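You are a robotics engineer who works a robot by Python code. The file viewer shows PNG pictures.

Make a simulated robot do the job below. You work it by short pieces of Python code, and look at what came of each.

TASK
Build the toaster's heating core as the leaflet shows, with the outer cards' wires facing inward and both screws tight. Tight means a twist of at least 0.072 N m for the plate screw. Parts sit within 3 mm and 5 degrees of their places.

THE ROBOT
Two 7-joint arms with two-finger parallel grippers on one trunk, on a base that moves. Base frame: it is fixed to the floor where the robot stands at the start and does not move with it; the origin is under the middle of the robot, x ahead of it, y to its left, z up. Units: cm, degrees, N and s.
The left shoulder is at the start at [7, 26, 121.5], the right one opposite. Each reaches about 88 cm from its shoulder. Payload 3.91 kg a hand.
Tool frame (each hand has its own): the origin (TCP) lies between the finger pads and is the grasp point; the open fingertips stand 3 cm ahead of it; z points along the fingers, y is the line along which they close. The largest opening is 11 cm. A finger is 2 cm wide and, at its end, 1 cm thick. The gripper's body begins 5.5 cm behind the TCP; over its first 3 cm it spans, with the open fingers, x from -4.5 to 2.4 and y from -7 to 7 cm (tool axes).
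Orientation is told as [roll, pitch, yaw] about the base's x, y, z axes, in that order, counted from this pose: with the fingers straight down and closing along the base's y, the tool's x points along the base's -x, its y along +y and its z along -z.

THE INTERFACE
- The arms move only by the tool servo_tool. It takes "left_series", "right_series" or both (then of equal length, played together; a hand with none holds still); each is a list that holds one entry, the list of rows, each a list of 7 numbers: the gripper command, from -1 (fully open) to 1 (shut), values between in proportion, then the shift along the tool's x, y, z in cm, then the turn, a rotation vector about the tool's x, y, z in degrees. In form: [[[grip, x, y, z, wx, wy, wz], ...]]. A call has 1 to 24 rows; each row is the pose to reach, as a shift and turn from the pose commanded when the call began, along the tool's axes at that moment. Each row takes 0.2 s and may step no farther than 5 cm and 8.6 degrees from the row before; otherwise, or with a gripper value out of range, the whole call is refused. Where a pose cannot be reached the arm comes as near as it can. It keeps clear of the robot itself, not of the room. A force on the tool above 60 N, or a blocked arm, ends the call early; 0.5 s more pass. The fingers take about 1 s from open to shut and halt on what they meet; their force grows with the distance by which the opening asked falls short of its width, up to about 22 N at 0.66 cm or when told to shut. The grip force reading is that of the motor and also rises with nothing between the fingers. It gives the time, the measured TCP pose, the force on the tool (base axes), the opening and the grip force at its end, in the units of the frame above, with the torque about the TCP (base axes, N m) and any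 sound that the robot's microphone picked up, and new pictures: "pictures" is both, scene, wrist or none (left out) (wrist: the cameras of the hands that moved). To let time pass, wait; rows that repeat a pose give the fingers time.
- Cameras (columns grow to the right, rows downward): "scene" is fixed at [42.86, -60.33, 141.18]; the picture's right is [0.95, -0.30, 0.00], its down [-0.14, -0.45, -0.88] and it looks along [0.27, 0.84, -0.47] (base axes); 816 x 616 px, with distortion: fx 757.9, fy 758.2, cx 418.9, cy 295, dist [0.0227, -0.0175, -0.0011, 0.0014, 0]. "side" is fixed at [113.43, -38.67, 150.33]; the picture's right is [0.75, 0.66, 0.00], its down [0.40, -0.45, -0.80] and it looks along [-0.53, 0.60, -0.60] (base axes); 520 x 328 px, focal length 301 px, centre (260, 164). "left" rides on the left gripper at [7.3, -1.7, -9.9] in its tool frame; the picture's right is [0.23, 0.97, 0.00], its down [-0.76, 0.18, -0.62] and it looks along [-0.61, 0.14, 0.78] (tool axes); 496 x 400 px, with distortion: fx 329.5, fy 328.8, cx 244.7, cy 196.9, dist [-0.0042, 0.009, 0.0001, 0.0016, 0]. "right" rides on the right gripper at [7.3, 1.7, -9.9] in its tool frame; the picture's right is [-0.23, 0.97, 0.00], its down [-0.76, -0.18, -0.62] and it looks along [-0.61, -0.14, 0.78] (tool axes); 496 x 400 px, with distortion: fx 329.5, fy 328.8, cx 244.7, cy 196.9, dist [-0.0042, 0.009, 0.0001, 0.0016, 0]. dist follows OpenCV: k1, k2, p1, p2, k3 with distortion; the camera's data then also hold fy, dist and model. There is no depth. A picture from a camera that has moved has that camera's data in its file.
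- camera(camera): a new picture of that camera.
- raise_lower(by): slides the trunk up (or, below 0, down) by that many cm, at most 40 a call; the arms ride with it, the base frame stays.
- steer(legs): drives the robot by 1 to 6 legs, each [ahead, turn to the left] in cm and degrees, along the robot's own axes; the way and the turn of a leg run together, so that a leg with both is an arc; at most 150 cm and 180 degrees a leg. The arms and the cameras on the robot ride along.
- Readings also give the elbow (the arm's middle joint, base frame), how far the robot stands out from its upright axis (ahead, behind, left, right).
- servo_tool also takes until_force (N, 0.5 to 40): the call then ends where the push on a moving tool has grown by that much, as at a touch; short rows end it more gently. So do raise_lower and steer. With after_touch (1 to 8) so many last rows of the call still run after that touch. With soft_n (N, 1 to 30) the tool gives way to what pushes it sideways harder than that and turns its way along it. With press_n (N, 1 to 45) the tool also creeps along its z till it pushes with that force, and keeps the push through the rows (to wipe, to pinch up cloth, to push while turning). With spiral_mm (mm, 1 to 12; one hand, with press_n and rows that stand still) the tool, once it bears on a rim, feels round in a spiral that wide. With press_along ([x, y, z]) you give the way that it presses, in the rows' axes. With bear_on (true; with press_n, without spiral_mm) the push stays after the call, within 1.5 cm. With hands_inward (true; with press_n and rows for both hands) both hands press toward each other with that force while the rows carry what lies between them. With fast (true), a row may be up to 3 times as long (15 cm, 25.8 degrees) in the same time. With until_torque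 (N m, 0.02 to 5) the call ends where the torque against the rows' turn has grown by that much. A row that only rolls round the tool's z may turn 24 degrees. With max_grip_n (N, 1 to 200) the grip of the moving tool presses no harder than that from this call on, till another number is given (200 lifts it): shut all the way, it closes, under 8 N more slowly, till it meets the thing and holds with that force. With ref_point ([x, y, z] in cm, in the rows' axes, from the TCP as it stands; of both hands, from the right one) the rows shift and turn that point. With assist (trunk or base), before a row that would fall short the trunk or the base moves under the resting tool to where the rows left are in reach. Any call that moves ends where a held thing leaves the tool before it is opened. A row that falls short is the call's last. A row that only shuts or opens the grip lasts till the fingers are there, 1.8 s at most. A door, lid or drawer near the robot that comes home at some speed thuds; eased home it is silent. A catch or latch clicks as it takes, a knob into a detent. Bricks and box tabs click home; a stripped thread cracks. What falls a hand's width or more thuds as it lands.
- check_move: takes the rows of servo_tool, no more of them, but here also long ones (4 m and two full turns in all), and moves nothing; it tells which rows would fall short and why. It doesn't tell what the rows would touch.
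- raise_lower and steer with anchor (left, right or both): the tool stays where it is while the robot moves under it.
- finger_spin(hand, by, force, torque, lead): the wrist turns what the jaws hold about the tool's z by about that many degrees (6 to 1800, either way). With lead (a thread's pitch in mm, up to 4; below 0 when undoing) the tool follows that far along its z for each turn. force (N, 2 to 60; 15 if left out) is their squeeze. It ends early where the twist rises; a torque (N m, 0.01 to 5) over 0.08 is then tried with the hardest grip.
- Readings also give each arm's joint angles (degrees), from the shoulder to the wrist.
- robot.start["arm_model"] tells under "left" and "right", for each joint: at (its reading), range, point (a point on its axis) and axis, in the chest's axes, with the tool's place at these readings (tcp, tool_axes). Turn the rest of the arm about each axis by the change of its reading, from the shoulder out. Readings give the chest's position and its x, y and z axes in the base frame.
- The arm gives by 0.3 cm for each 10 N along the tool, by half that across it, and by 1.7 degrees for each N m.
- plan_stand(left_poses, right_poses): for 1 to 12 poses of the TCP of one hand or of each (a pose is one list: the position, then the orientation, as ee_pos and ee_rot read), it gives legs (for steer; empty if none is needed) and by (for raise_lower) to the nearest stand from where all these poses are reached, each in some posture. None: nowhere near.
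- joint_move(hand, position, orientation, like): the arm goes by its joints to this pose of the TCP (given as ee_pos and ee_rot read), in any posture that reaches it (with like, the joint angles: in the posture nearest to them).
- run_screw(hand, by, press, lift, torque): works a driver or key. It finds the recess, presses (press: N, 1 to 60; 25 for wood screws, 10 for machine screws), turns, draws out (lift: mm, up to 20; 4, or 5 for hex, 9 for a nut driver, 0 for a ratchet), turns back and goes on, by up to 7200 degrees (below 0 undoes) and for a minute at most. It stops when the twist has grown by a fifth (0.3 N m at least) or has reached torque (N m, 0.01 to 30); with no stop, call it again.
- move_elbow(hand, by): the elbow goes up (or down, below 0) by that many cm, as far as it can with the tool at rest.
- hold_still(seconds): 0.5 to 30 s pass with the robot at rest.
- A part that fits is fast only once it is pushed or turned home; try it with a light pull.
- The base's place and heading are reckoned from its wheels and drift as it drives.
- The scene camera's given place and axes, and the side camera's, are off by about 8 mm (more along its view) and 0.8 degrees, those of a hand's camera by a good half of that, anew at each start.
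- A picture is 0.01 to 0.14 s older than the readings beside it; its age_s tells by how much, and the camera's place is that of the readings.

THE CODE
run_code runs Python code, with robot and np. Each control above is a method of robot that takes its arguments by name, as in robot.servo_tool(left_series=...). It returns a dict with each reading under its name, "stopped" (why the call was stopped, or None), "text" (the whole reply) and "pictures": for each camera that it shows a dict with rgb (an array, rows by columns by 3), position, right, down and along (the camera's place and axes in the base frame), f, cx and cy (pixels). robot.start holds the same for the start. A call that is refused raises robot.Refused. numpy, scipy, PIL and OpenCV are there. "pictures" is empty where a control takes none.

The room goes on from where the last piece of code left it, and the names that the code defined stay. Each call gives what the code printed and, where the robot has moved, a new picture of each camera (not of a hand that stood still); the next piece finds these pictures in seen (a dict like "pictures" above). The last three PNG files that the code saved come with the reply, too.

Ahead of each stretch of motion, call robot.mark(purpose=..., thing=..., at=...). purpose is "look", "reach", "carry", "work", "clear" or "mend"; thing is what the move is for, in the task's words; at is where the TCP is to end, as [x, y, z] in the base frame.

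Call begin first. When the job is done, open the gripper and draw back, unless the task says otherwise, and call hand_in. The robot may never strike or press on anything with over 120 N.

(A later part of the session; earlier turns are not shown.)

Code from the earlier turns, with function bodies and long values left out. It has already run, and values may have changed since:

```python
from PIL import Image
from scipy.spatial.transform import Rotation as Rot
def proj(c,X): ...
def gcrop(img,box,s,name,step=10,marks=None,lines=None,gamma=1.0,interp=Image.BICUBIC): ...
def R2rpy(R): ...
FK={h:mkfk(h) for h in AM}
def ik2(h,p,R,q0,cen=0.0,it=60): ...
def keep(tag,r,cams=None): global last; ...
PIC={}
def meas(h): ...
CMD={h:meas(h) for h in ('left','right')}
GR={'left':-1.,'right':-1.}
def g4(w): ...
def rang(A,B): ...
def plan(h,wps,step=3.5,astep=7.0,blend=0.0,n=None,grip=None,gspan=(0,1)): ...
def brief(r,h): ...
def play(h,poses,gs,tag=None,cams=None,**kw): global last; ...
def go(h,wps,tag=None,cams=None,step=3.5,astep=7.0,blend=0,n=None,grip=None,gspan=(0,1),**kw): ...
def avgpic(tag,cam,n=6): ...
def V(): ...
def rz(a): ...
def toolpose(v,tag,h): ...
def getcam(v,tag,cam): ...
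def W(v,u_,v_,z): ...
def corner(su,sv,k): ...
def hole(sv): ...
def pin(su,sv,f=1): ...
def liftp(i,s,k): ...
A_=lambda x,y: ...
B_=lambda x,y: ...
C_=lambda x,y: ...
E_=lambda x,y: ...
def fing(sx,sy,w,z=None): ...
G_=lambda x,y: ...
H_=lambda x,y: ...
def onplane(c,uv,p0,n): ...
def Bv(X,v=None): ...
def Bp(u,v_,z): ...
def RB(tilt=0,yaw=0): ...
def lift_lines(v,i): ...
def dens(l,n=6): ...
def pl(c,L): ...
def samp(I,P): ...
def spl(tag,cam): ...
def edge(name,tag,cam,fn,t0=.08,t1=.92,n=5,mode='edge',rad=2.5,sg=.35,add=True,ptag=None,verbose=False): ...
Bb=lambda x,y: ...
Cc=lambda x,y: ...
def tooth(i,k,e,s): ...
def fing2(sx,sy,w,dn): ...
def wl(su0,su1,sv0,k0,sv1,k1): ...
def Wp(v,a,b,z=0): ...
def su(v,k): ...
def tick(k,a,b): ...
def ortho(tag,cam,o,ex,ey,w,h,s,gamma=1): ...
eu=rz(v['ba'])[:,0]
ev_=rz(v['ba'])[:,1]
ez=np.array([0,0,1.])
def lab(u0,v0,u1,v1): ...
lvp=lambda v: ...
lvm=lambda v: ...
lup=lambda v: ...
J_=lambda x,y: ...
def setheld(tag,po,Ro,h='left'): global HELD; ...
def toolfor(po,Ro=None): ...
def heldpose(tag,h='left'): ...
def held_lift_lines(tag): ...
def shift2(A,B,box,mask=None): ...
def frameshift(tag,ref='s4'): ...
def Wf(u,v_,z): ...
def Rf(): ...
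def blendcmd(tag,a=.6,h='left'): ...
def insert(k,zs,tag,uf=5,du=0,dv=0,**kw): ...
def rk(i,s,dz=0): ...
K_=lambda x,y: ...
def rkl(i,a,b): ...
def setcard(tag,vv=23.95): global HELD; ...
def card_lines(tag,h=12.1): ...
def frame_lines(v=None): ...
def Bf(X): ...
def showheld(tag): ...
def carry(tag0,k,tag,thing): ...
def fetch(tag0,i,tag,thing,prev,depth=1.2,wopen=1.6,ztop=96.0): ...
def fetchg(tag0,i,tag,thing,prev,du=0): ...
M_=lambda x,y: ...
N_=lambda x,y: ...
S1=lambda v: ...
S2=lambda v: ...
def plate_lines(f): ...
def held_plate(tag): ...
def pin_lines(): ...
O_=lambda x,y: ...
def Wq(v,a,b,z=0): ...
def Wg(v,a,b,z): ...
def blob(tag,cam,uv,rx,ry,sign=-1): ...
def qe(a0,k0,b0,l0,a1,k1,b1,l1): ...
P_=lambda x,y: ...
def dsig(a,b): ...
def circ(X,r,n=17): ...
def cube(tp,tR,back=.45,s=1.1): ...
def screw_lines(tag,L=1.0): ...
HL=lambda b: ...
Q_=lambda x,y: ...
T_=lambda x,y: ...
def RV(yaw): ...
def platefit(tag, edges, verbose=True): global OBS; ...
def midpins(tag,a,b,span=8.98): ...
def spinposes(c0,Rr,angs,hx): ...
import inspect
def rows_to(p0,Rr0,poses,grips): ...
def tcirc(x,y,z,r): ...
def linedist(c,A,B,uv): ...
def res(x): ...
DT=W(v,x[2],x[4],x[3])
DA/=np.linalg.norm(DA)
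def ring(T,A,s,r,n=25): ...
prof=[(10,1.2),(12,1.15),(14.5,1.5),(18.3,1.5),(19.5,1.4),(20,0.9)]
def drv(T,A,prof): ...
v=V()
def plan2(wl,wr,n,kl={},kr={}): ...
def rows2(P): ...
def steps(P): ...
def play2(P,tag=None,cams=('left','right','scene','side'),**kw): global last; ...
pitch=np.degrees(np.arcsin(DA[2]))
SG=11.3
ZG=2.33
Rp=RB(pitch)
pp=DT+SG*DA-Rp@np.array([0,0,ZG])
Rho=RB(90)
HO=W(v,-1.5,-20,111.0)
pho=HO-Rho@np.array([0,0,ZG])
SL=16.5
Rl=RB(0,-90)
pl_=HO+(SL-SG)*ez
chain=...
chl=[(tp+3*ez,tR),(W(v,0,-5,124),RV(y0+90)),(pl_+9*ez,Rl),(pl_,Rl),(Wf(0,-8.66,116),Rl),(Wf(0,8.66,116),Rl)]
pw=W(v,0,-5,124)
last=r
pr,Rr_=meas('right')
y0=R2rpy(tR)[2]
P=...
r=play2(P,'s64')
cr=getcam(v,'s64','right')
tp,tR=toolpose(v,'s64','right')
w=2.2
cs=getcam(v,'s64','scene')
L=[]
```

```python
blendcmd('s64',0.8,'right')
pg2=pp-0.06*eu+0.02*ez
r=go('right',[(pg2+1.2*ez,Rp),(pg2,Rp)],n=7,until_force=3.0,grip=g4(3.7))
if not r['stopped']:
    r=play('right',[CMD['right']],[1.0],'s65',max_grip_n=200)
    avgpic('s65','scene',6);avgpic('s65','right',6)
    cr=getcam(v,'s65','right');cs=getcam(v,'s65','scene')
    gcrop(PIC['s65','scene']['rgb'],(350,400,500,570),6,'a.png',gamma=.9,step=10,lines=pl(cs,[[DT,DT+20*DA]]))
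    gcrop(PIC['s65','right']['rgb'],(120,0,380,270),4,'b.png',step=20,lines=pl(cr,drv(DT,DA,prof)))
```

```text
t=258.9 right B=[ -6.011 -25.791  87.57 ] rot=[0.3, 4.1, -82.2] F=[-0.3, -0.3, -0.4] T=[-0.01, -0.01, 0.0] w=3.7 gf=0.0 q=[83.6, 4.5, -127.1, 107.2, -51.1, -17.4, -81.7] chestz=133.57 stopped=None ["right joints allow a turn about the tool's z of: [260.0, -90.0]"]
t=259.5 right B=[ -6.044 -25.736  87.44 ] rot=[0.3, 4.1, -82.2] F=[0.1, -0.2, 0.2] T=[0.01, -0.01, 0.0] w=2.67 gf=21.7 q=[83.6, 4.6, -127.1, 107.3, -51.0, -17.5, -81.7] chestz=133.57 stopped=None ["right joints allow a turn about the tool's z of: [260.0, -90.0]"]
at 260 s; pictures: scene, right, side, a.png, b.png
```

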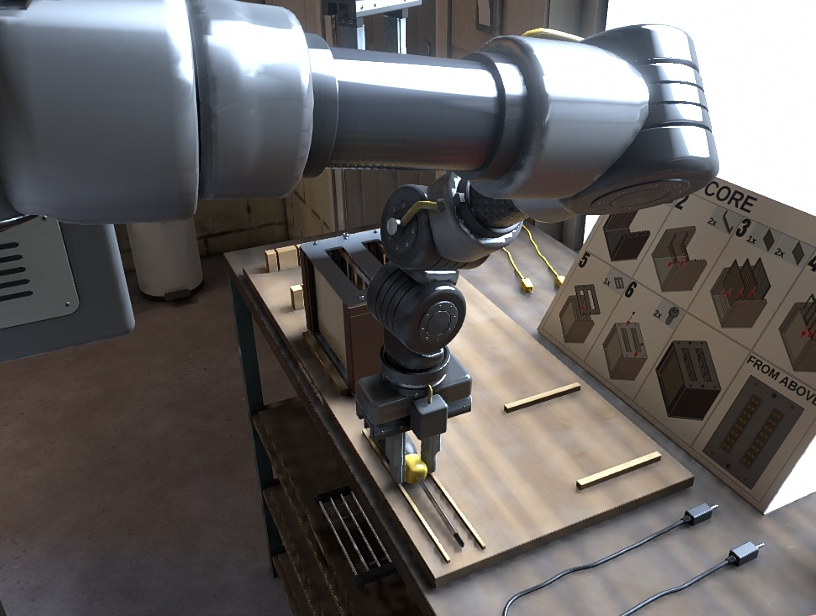

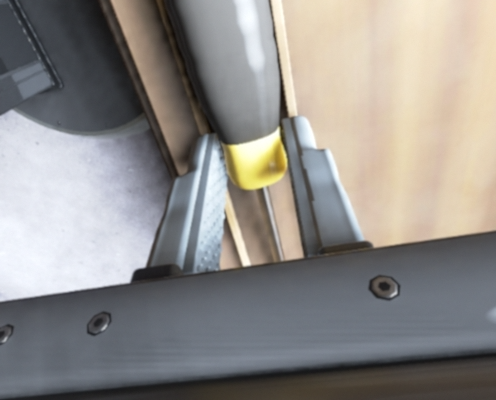

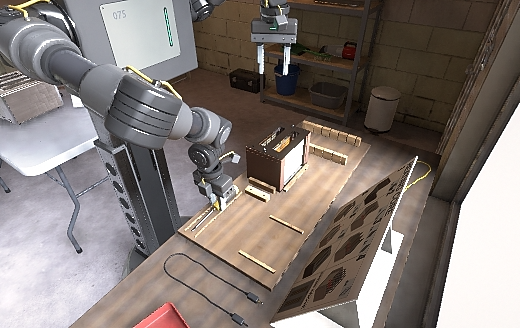

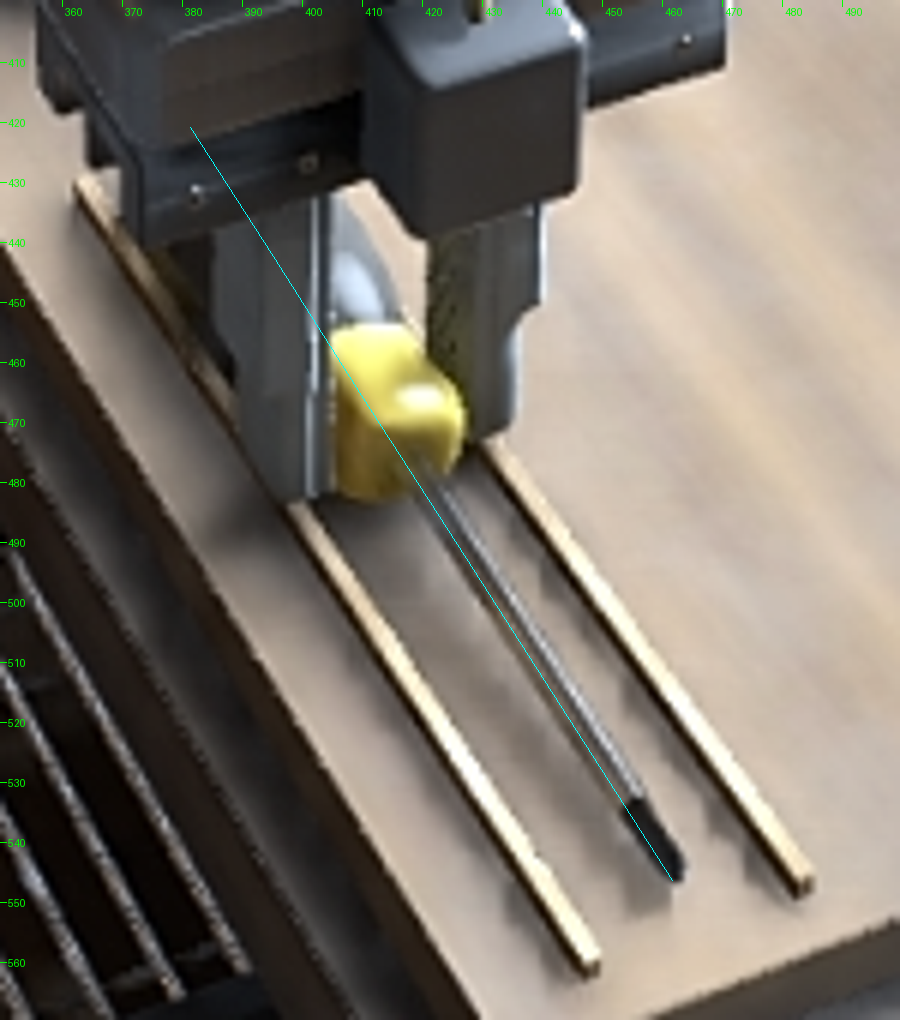

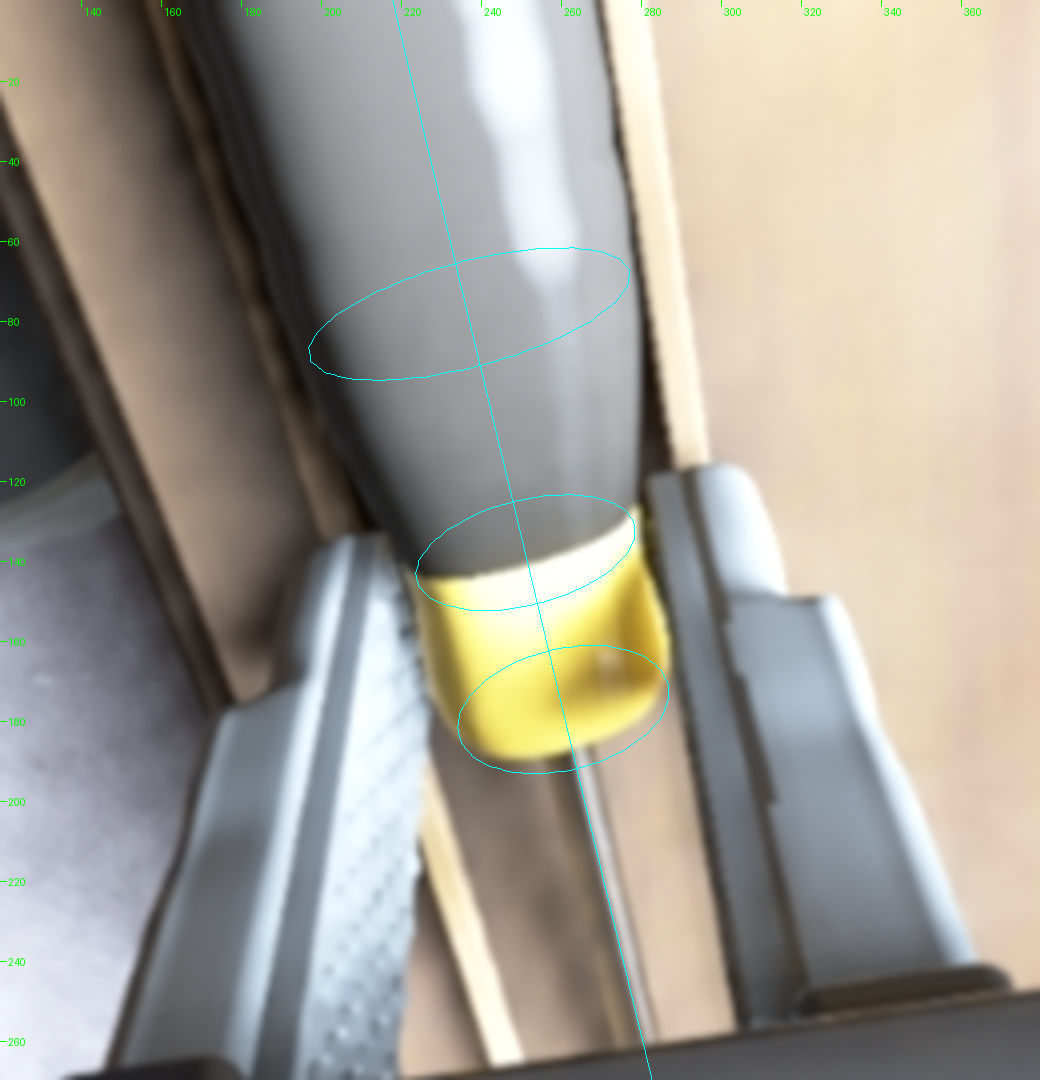

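```python
tp,tR=toolpose(v,'s65','right');PICK=(tp.copy(),tR.copy());PICKCMD=CMD['right']
print('neck in tool',tR.T@(DT+SG*DA-tp),'axis',tR.T@DA)
ZG=2.40
pho=HO-Rho@np.array([0,0,ZG])
p0,R0_=CMD['right'];n0=p0+R0_@[0,0,ZG]
n1=n0+5*ez
wr=[(p0+5*ez,R0_)]
for t in np.linspace(0,1,7)[1:]:
    Rk=RB(pitch+(90-pitch)*t);wr.append((n1*(1-t)+HO*t-Rk@[0,0,ZG],Rk))
Pr=plan('right',wr,n=24,step=2.0,blend=0.9)
tl,tRl=toolpose(v,'s64','left');blendcmd('s64',0.5,'left')
Pl=plan('left',[(pl_+9.0*ez,Rl)],n=16)
P={'left':([CMD['left']]*8+Pl[0],[GR['left']]*8+Pl[1]),'right':Pr}
steps(P);print(robot.check_move(**rows2(P))['text'])
print('tip heights',[round((p+R@[-SG,0,ZG])[2],1) for p,R in Pr[0]])
robot.mark(purpose='carry',thing='screwdriver',at=list(map(float,pho)))
r=play2(P,'s66')
for c_ in('scene','right','left','side'): avgpic('s66',c_,6)
print(last['right_elbow'])
```

```text
neck in tool [-0.1    0.021  2.373] axis [1.    0.001 0.005]
left max step 1.18 max turn 4.86
right max step 1.43 max turn 5.4
every row is in reach
tip heights [np.float64(84.4), np.float64(84.9), np.float64(85.7), np.float64(86.8), np.float64(88.2), np.float64(89.3), np.float64(89.6), np.float64(89.8), np.float64(90.2), np.float64(90.5), np.float64(90.9), np.float64(91.4), np.float64(91.9), np.float64(92.5), np.float64(93.1), np.float64(93.9), np.float64(94.7), np.float64(95.6), np.float64(96.6), np.float64(97.6), np.float64(98.5), np.float64(99.2), np.float64(99.6), np.float64(99.7)]
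t=264.7 left B=[ -1.461 -19.783 125.18 ] rot=[0.2, -0.2, -172.2] F=[0.4, 0.1, -0.1] T=[-0.01, 0.01, -0.01] w=5.38 gf=0.0 q=[127.2, 1.0, -102.3, 104.2, -68.5, 33.3, 15.7] chestz=133.6 stopped=None ["left joints allow a turn about the tool's z of: [200.0, -160.0]", "right joints allow a turn about the tool's z of: [300.0, -50.0]"]
t=264.7 right B=[ -1.53  -22.478 111.13 ] rot=[132.5, 89.7, 50.3] F=[-0.4, 0.2, -0.6] T=[-0.07, 0.04, -0.01] w=2.67 gf=22.2 q=[65.6, 43.8, -102.6, 115.3, 9.7, 19.2, -120.3] chestz=133.6 stopped=None ["left joints allow a turn about the tool's z of: [200.0, -160.0]", "right joints allow a turn about the tool's z of: [300.0, -50.0]"]
[62.04, -43.47, 120.67]
at 265 s; pictures: scene, right, left, side
```

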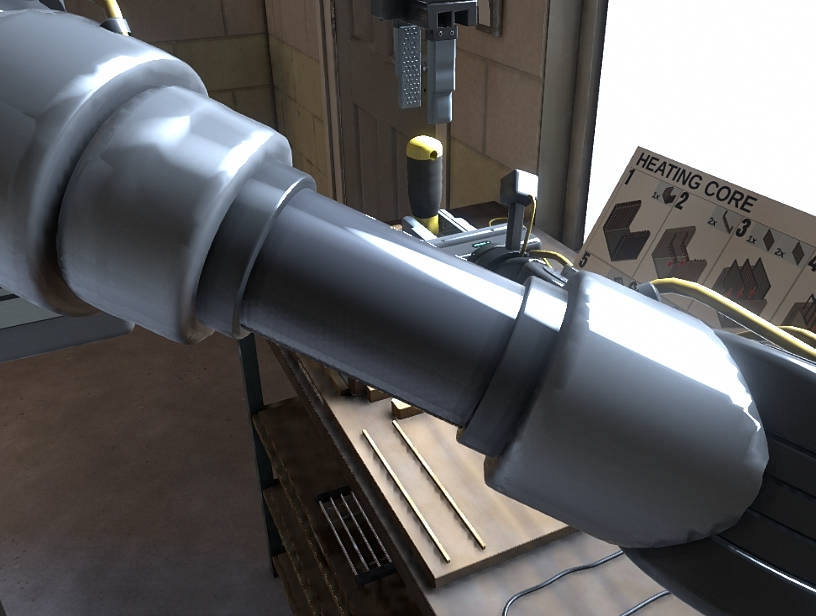

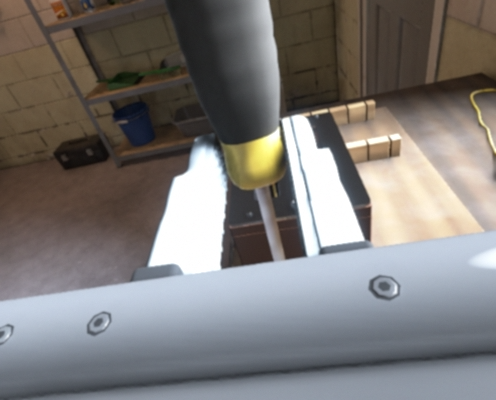

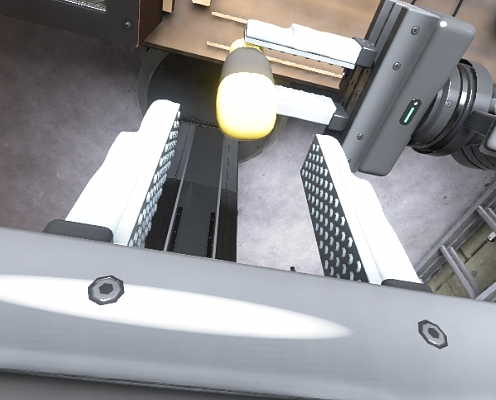

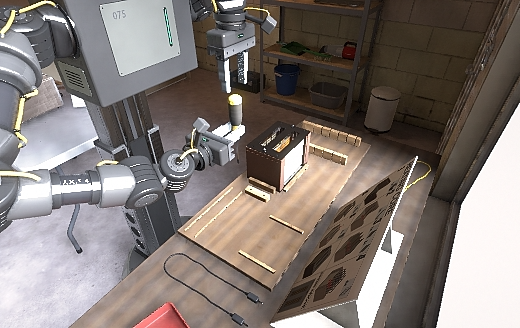

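```python
tp,tR=toolpose(v,'s66','right');print('right',Bv(tp),tR.T@ez,tR.T@eu)
T1=tp+tR@np.array([-0.1-SG,0.05,2.40]);A1=tR@np.array([1,0,0.])
print('tip',Bv(T1),'rear',Bv(T1+20.2*A1))
prof=[(10.3,1.2),(12.3,1.2),(14.5,1.55),(18.3,1.58),(19.3,1.5),(20.1,0.9)]
L=drv(T1,A1,prof)
cL,cR,cS,cD=[getcam(v,'s66',c_) for c_ in('left','right','scene','side')]
i1=gcrop(PIC['s66','left']['rgb'],(190,0,310,150),6,'a.png',step=10,lines=pl(cL,L),gamma=1.2)
i2=gcrop(PIC['s66','right']['rgb'],(150,0,310,270),4,'b.png',step=20,lines=pl(cR,L),gamma=.7)
i3=gcrop(PIC['s66','scene']['rgb'],(390,120,460,245),7,'c.png',step=10,lines=pl(cS,L),gamma=.7)
i4=gcrop(PIC['s66','side']['rgb'],(215,85,260,185),9,'c.png',step=10,lines=pl(cD,L[1:]+[[T1,T1+.01*A1]]),marks=proj(cD,T1),gamma=.8)
def hcat(ims,name):
    H=max(i.height for i in ims);o=Image.new('RGB',(sum(i.width for i in ims),H));x=0
    for i in ims:o.paste(i,(x,0));x+=i.width
    o.save(name)
hcat([i3,i4],'c.png')
```

```text
right [ -1.558 -22.503 111.075] [1.    0.003 0.004] [-0.003  1.    -0.003]
tip [ -1.475 -20.062  99.684] rear [ -1.544 -20.134 119.883]
at 265 s; pictures: a.png, b.png, c.png
```

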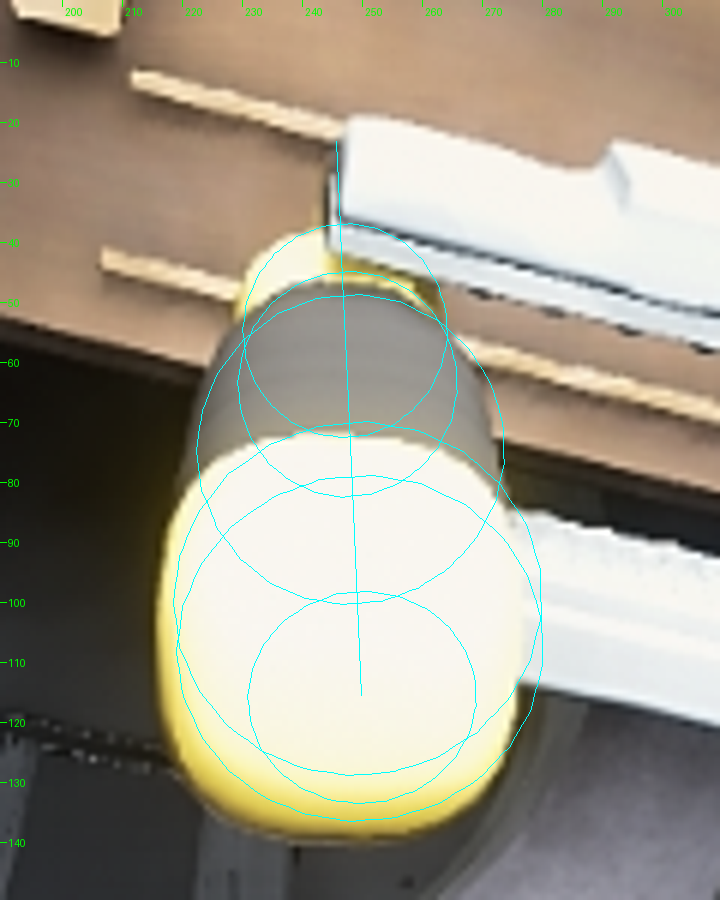

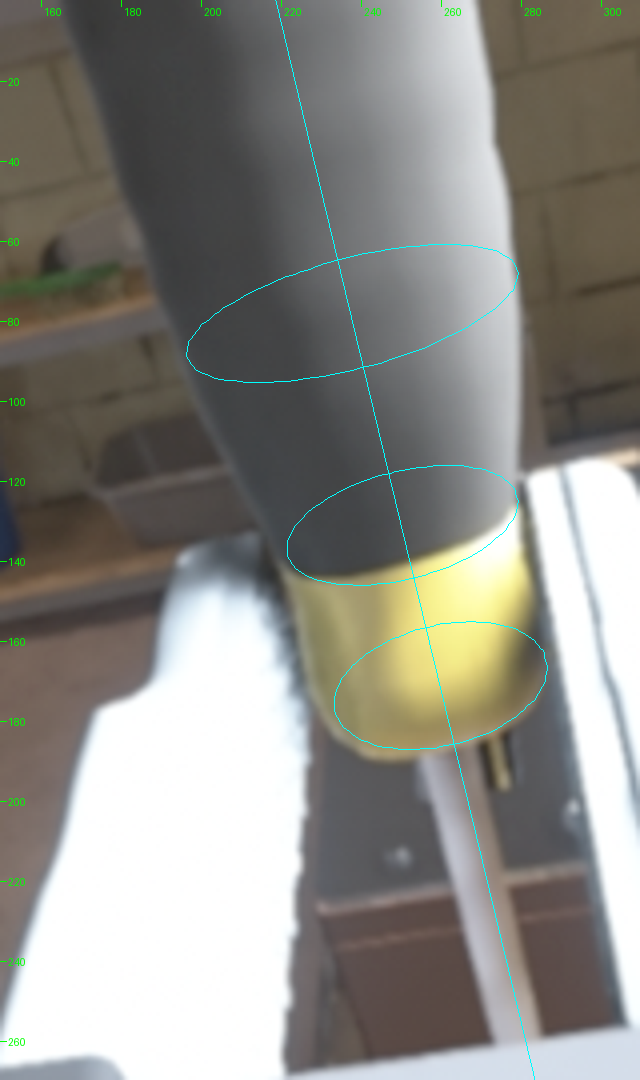

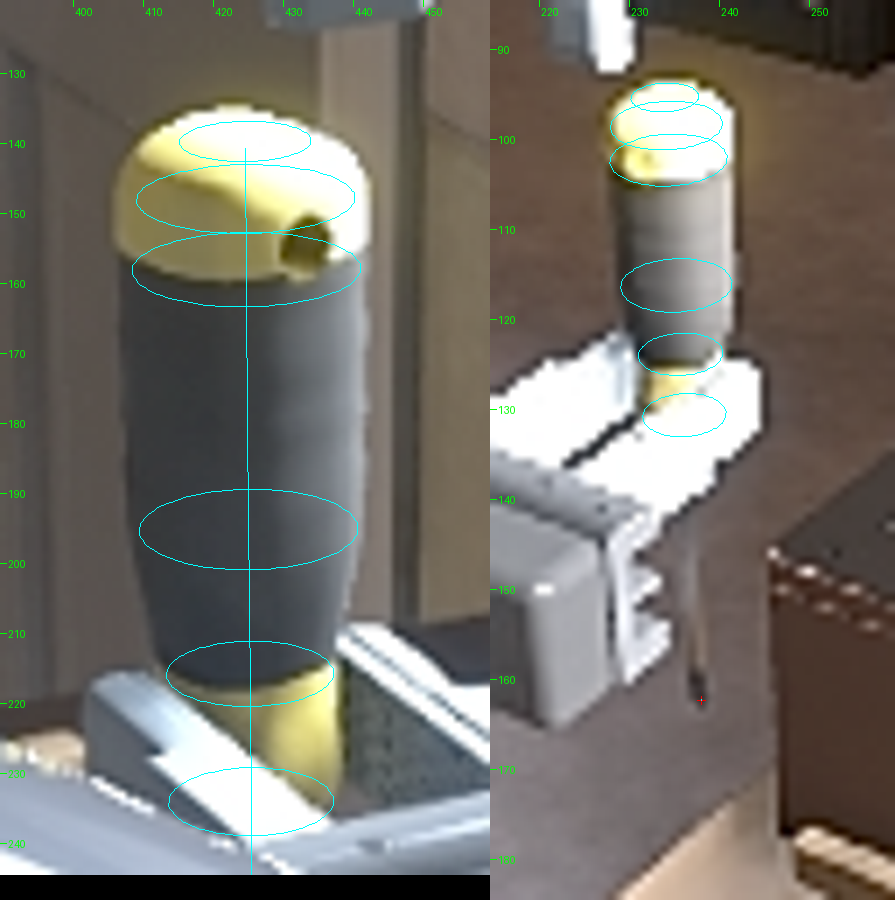

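```python
Tt=W(v,-1.49,-20.07,99.72);Tr=W(v,-1.59,-20.0,119.95);Ad=(Tr-Tt)/np.linalg.norm(Tr-Tt)
def align(R,zdir):
    a=np.cross(R[:,2],zdir);return Rot.from_rotvec(a).as_matrix()@R
Rl2=align(Rl,-Ad);pl2=Tt+SL*Ad
tl,tRl=toolpose(v,'s66','left');print(Bv(tl),R2rpy(tRl),Bv(CMD['left'][0]))
blendcmd('s66',0.7,'left')
robot.mark(purpose='reach',thing='screwdriver',at=list(map(float,pl2)))
r=go('left',[(pl2+6*Ad,Rl2),(pl2,Rl2)],'s67',cams=['left','right','scene','side'],step=1.3,grip=g4(4.6),gspan=(.3,.9),blend=.5)
for c_ in('scene','right','left'): avgpic('s67',c_,6)
tl,tRl=toolpose(v,'s67','left');print(Bv(tl),R2rpy(tRl),'tip in tool',tRl.T@(Tt-tl),'rear',tRl.T@(Tr-tl))
L=drv(tl+tRl@[0,0,SL],-tRl[:,2],prof)
cL,cR,cS,cD=[getcam(v,'s67',c_) for c_ in('left','right','scene','side')]
i1=gcrop(PIC['s67','left']['rgb'],(160,30,340,280),4,'a.png',step=10,lines=pl(cL,L),gamma=1.0)
i3=gcrop(PIC['s67','scene']['rgb'],(380,110,470,245),7,'c.png',step=10,lines=pl(cS,L),gamma=.7)
```

```text
[ -1.543 -19.834 125.154] [   0.206   -0.168 -172.171] [ -1.5 -20.  125.2]
t=267.0 left B=[ -1.361 -20.089 116.26 ] rot=[0.0, 0.6, -172.3] F=[0.3, -0.3, -0.4] T=[-0.04, 0.0, 0.04] w=4.57 gf=0.1 q=[118.2, -1.3, -107.0, 107.6, -64.8, 21.2, 19.5] chestz=133.6 stopped=None ["left joints allow a turn about the tool's z of: [200.0, -150.0]"]
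[ -1.467 -20.121 116.233] [  -0.034    0.574 -172.284] tip in tool [-0.188 -0.041 16.512] rear [-0.085 -0.123 -3.718]
at 267 s; pictures: scene, right, left, side, a.png, c.png
```

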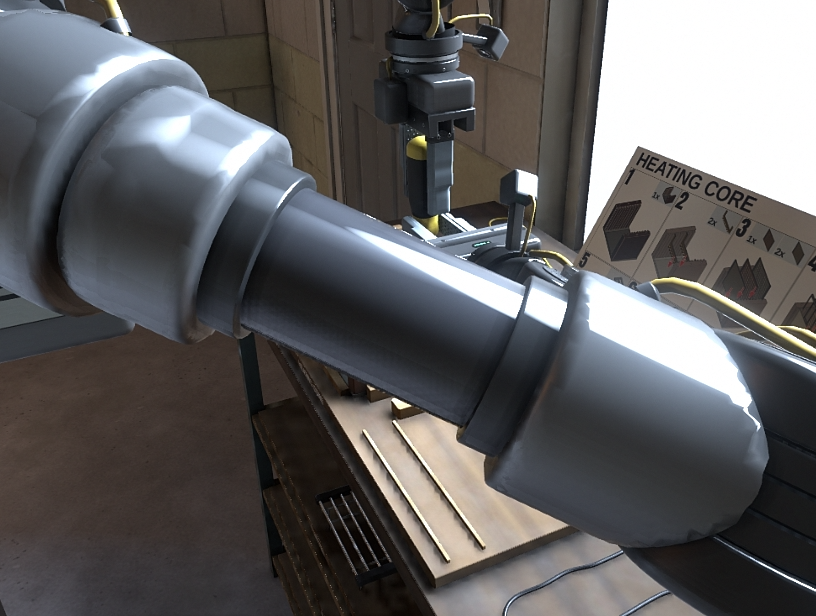

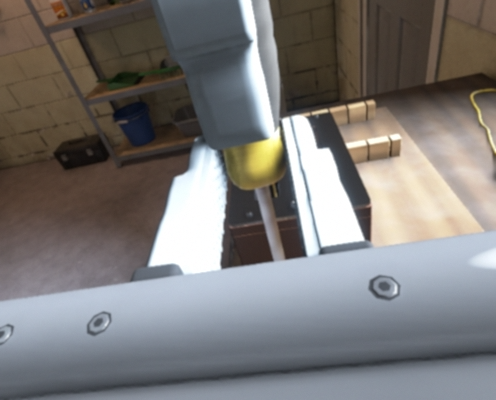

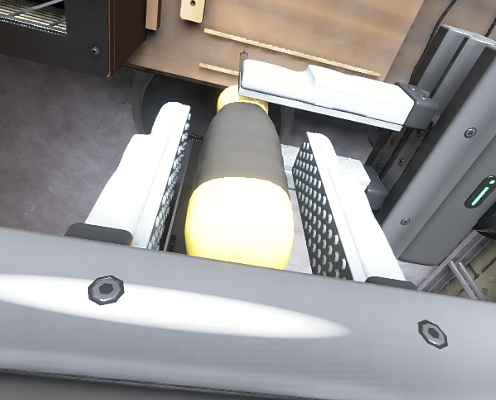

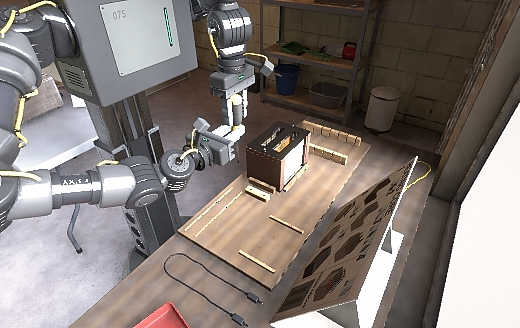

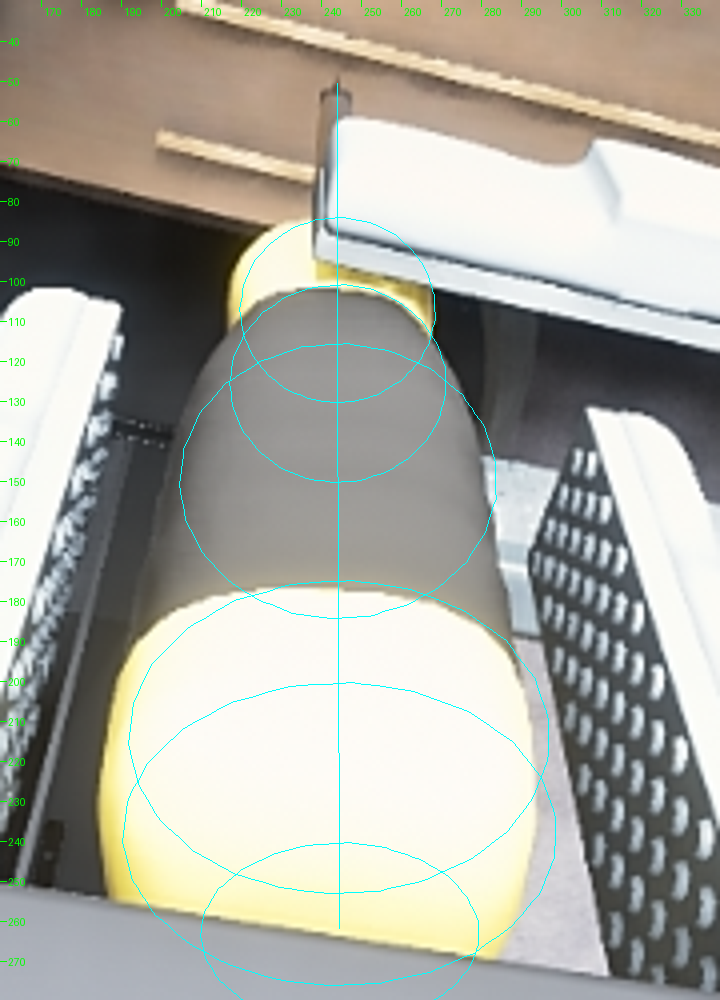

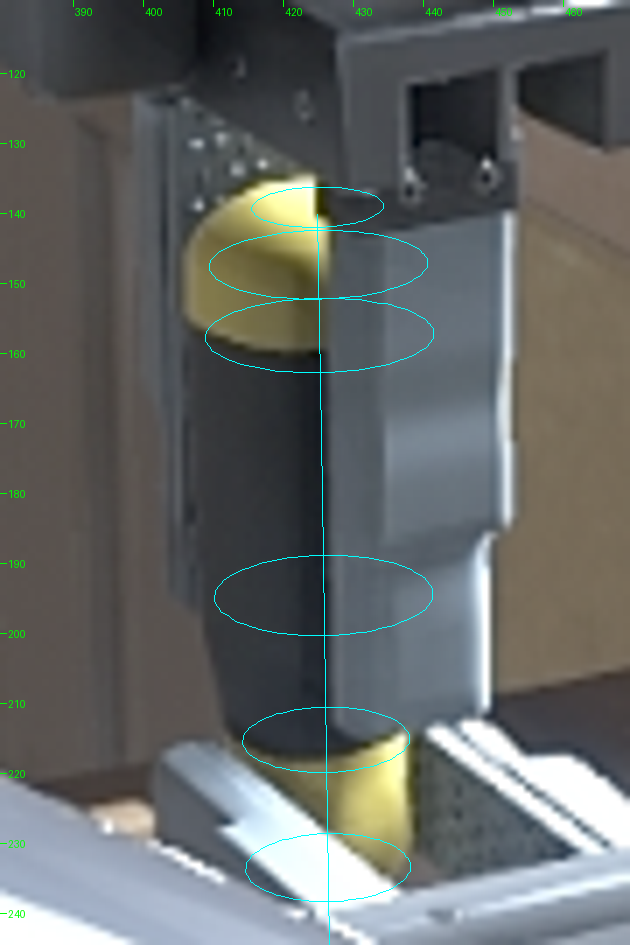

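```python
p0,R0_=CMD['left']
tipw=p0+R0_@[0,0,SL]
Rn=Rot.from_rotvec(np.radians(-0.35)*eu).as_matrix()@R0_
pn=tipw-Rn@[0,0,SL]-0.04*eu
print(Bv(pn)-Bv(p0))
r=play('left',[(pn,Rn)],[1.0],max_grip_n=200)
brief(r,'right')
if r['left_grip_force']<18: r=play('left',[CMD['left']],[1.0])
assert 2.6<r['left_width']<3.7 and r['left_grip_force']>18
HOL=meas('left');HOLCMD=CMD['left']
r=play('right',[CMD['right']],[g4(5.0)],'s68',cams=['left','right','side','scene'])
brief(r,'left')
for c_ in('scene','right','left'): avgpic('s68',c_,6)
tl,tRl=toolpose(v,'s68','left');print(Bv(tl),R2rpy(tRl))
L=drv(tl+tRl@[0,0,SL],-tRl[:,2],prof)
cL,cR,cS,cD=[getcam(v,'s68',c_) for c_ in('left','right','scene','side')]
i1=gcrop(PIC['s68','left']['rgb'],(160,30,340,280),4,'a.png',step=10,lines=pl(cL,L),gamma=1.0)
i2=gcrop(PIC['s68','right']['rgb'],(150,60,330,270),4,'b.png',step=20,lines=pl(cR,L),gamma=.8)
```

```text
[-0.04   0.101 -0.001]
t=268.0 left B=[ -1.457 -20.127 116.45 ] rot=[0.4, 0.2, -172.3] F=[-0.9, -0.6, 0.5] T=[-0.05, 0.01, 0.0] w=2.91 gf=21.8 q=[118.1, -0.8, -106.8, 107.9, -64.6, 21.2, 19.4] chestz=133.6 stopped=None ["left joints allow a turn about the tool's z of: [200.0, -150.0]"]
t=268.0 right B=[ -1.518 -22.459 111.09 ] rot=[133.7, 89.6, 51.4] F=[0.1, 0.4, -0.9] T=[-0.04, 0.04, 0.01] w=2.67 gf=21.8 q=[65.6, 43.8, -102.6, 115.2, 9.7, 19.1, -120.3] chestz=133.6 stopped=None ["left joints allow a turn about the tool's z of: [200.0, -150.0]"]
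t=268.7 right B=[ -1.497 -22.452 111.09 ] rot=[136.9, 89.7, 54.8] F=[1.6, -0.5, 0.4] T=[-0.03, 0.0, 0.01] w=4.95 gf=0.0 q=[65.6, 43.8, -102.6, 115.2, 9.7, 19.2, -120.2] chestz=133.6 stopped=None ["right joints allow a turn about the tool's z of: [300.0, -50.0]"]
t=268.7 left B=[ -1.473 -19.943 116.32 ] rot=[0.4, 0.2, -172.3] F=[-0.5, 0.4, -0.3] T=[-0.01, 0.0, -0.02] w=2.91 gf=21.9 q=[118.0, -0.8, -106.9, 107.9, -64.7, 21.1, 19.4] chestz=133.6 stopped=None ["right joints allow a turn about the tool's z of: [300.0, -50.0]"]
[ -1.609 -19.995 116.285] [   0.343    0.245 -172.223]
at 269 s; pictures: scene, right, left, side, a.png, b.png
```

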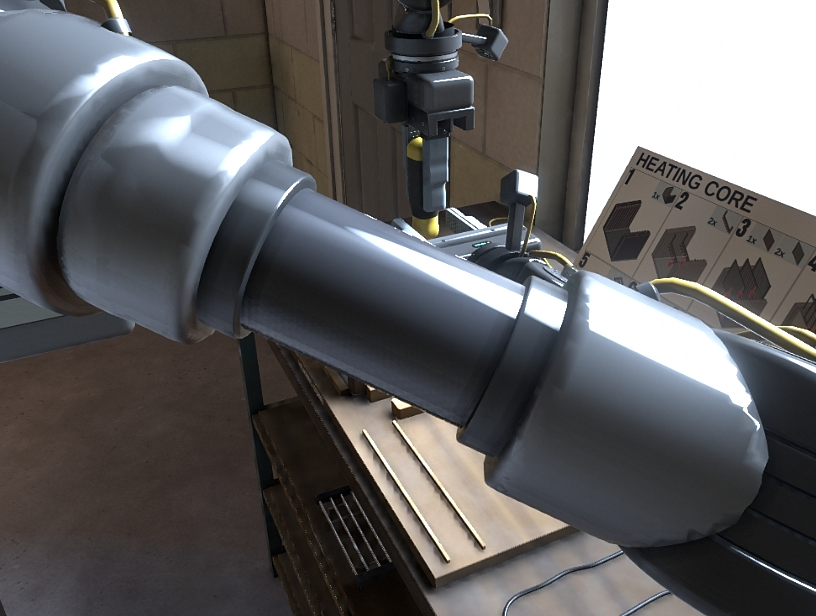

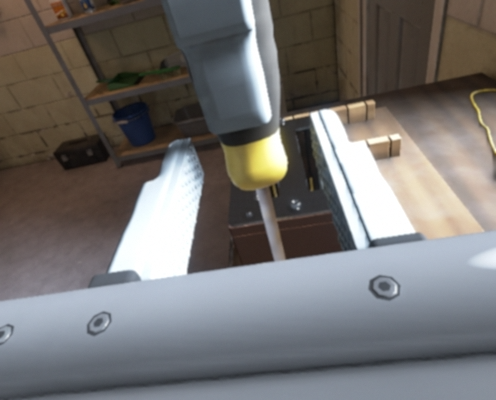

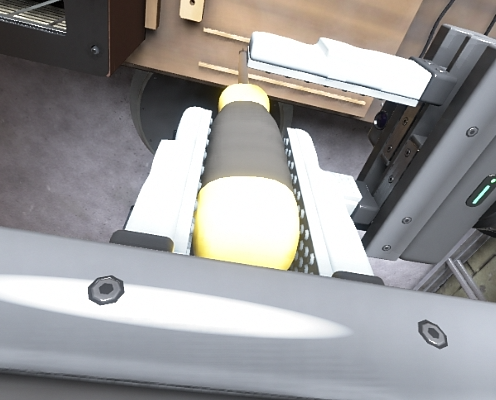

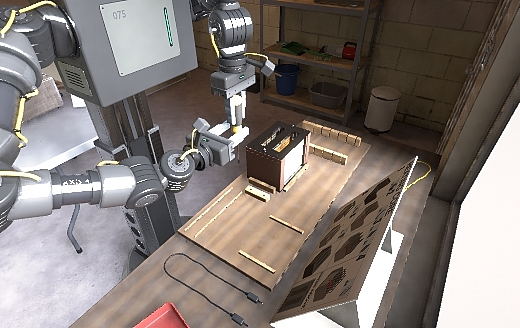

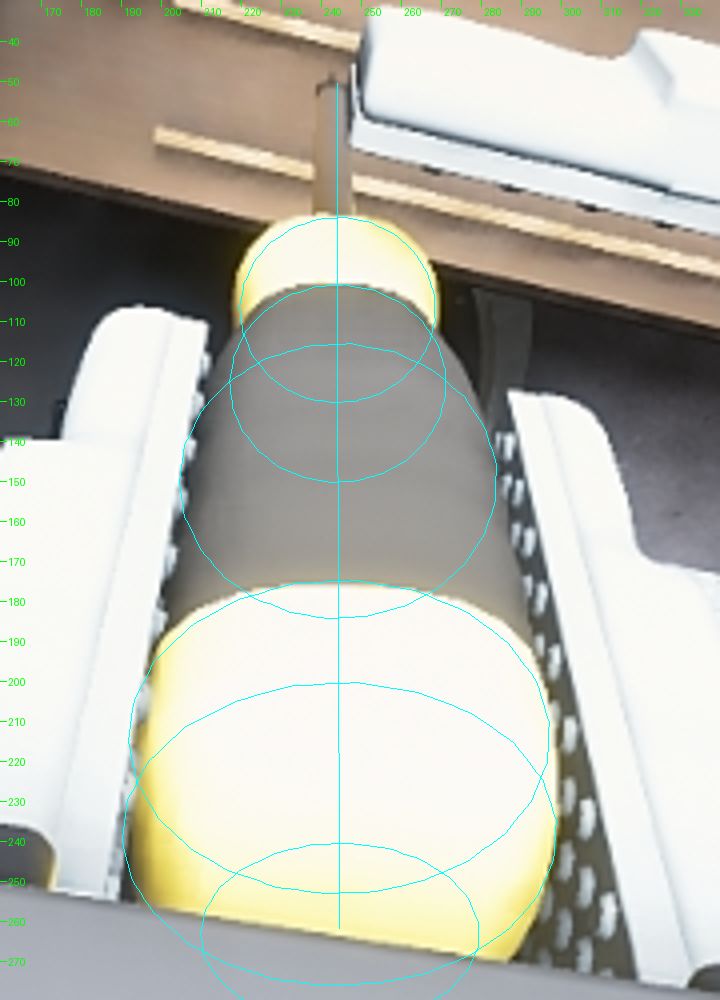

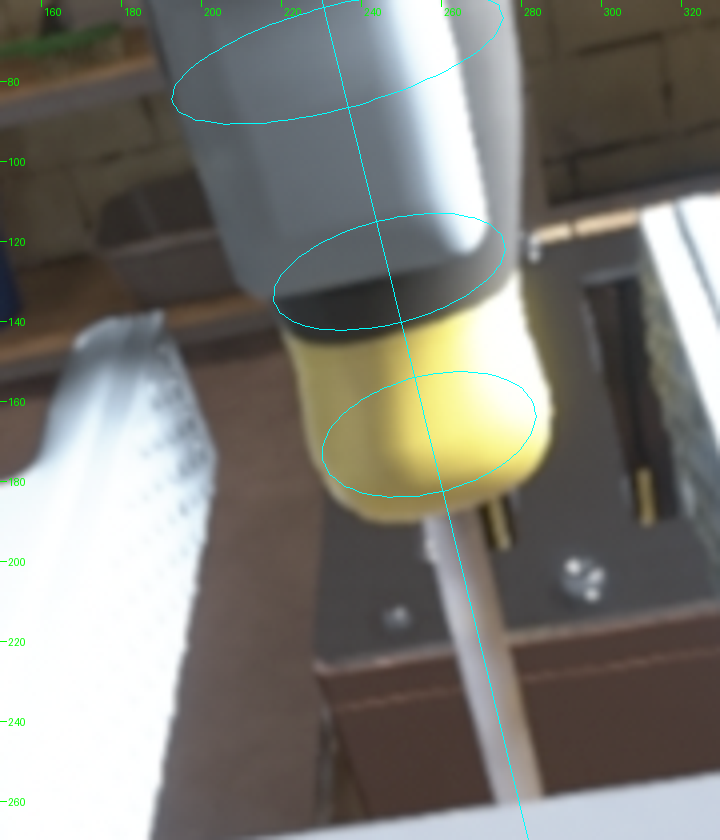

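```python
X=onplane(cL,(242.7,48.0),tl+tRl@[0,0,SL],tRl[:,2]);tipT=tRl.T@(X-tl);print(tipT)
t63,R63=toolpose(v,'s63','left');sB=t63+R63@[0.054,-0.02,2.62];print('head top',Bf(sB))
blendcmd('s68',0.6,'left')
sBt=Wf(-0.10,-8.69,sB[2])
ph=sBt+0.85*ez-Rl@tipT
robot.mark(purpose='carry',thing='screwdriver',at=list(map(float,ph)))
p0,R0_=CMD['left']
r=go('left',[(p0+4*ev_,R0_),(ph+0.5*ez-1.0*ev_,Rl),(ph,Rl)],'s69',cams=['left','right','side','scene'],step=1.5,blend=0.8)
for c_ in('side','right','left'): avgpic('s69',c_,8)
tl,tRl=toolpose(v,'s69','left');print(Bf(tl),R2rpy(tRl),'tip',Bf(tl+tRl@tipT))
cL,cR,cS,cD=[getcam(v,'s69',c_) for c_ in('left','right','scene','side')]
L=[circ(sBt,.4),circ(sBt-.36*ez,.465)]
i1=gcrop(PIC['s69','left']['rgb'],(215,20,275,85),12,'a.png',step=5,gamma=.6,lines=pl(cL,L),marks=proj(cL,tl+tRl@tipT))
i0=gcrop(PIC['s69','left']['rgb'],(215,20,275,85),12,'a.png',step=5,gamma=.6)
hcat([i0,i1],'a.png')
i2=gcrop(PIC['s69','right']['rgb'],(235,150,345,230),9,'b.png',step=10,gamma=.8,marks=proj(cR,np.array([tl+tRl@tipT,sBt])))
i3=gcrop(PIC['s69','side']['rgb'],(240,120,290,170),16,'c.png',step=5,gamma=.7,marks=proj(cD,np.array([tl+tRl@tipT,sBt])))
```

```text
[ 0.145 -0.129 16.5  ]
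head top [-0.149 -8.674 98.447]
t=271.2 left B=[ -0.235  -8.92  115.72 ] rot=[0.4, 0.3, -172.3] F=[0.1, 0.4, 0.3] T=[-0.03, -0.02, 0.01] w=2.91 gf=21.7 q=[118.6, 15.1, -111.2, 118.5, -64.9, 17.7, 12.3] chestz=133.37 stopped=None ["left joints allow a turn about the tool's z of: [180.0, -160.0]"]
[ -0.241  -8.909 115.673] [   0.421    0.29  -172.243] tip [-0.012 -8.901 99.173]
at 271 s; pictures: scene, left, side, a.png, b.png, c.png
```

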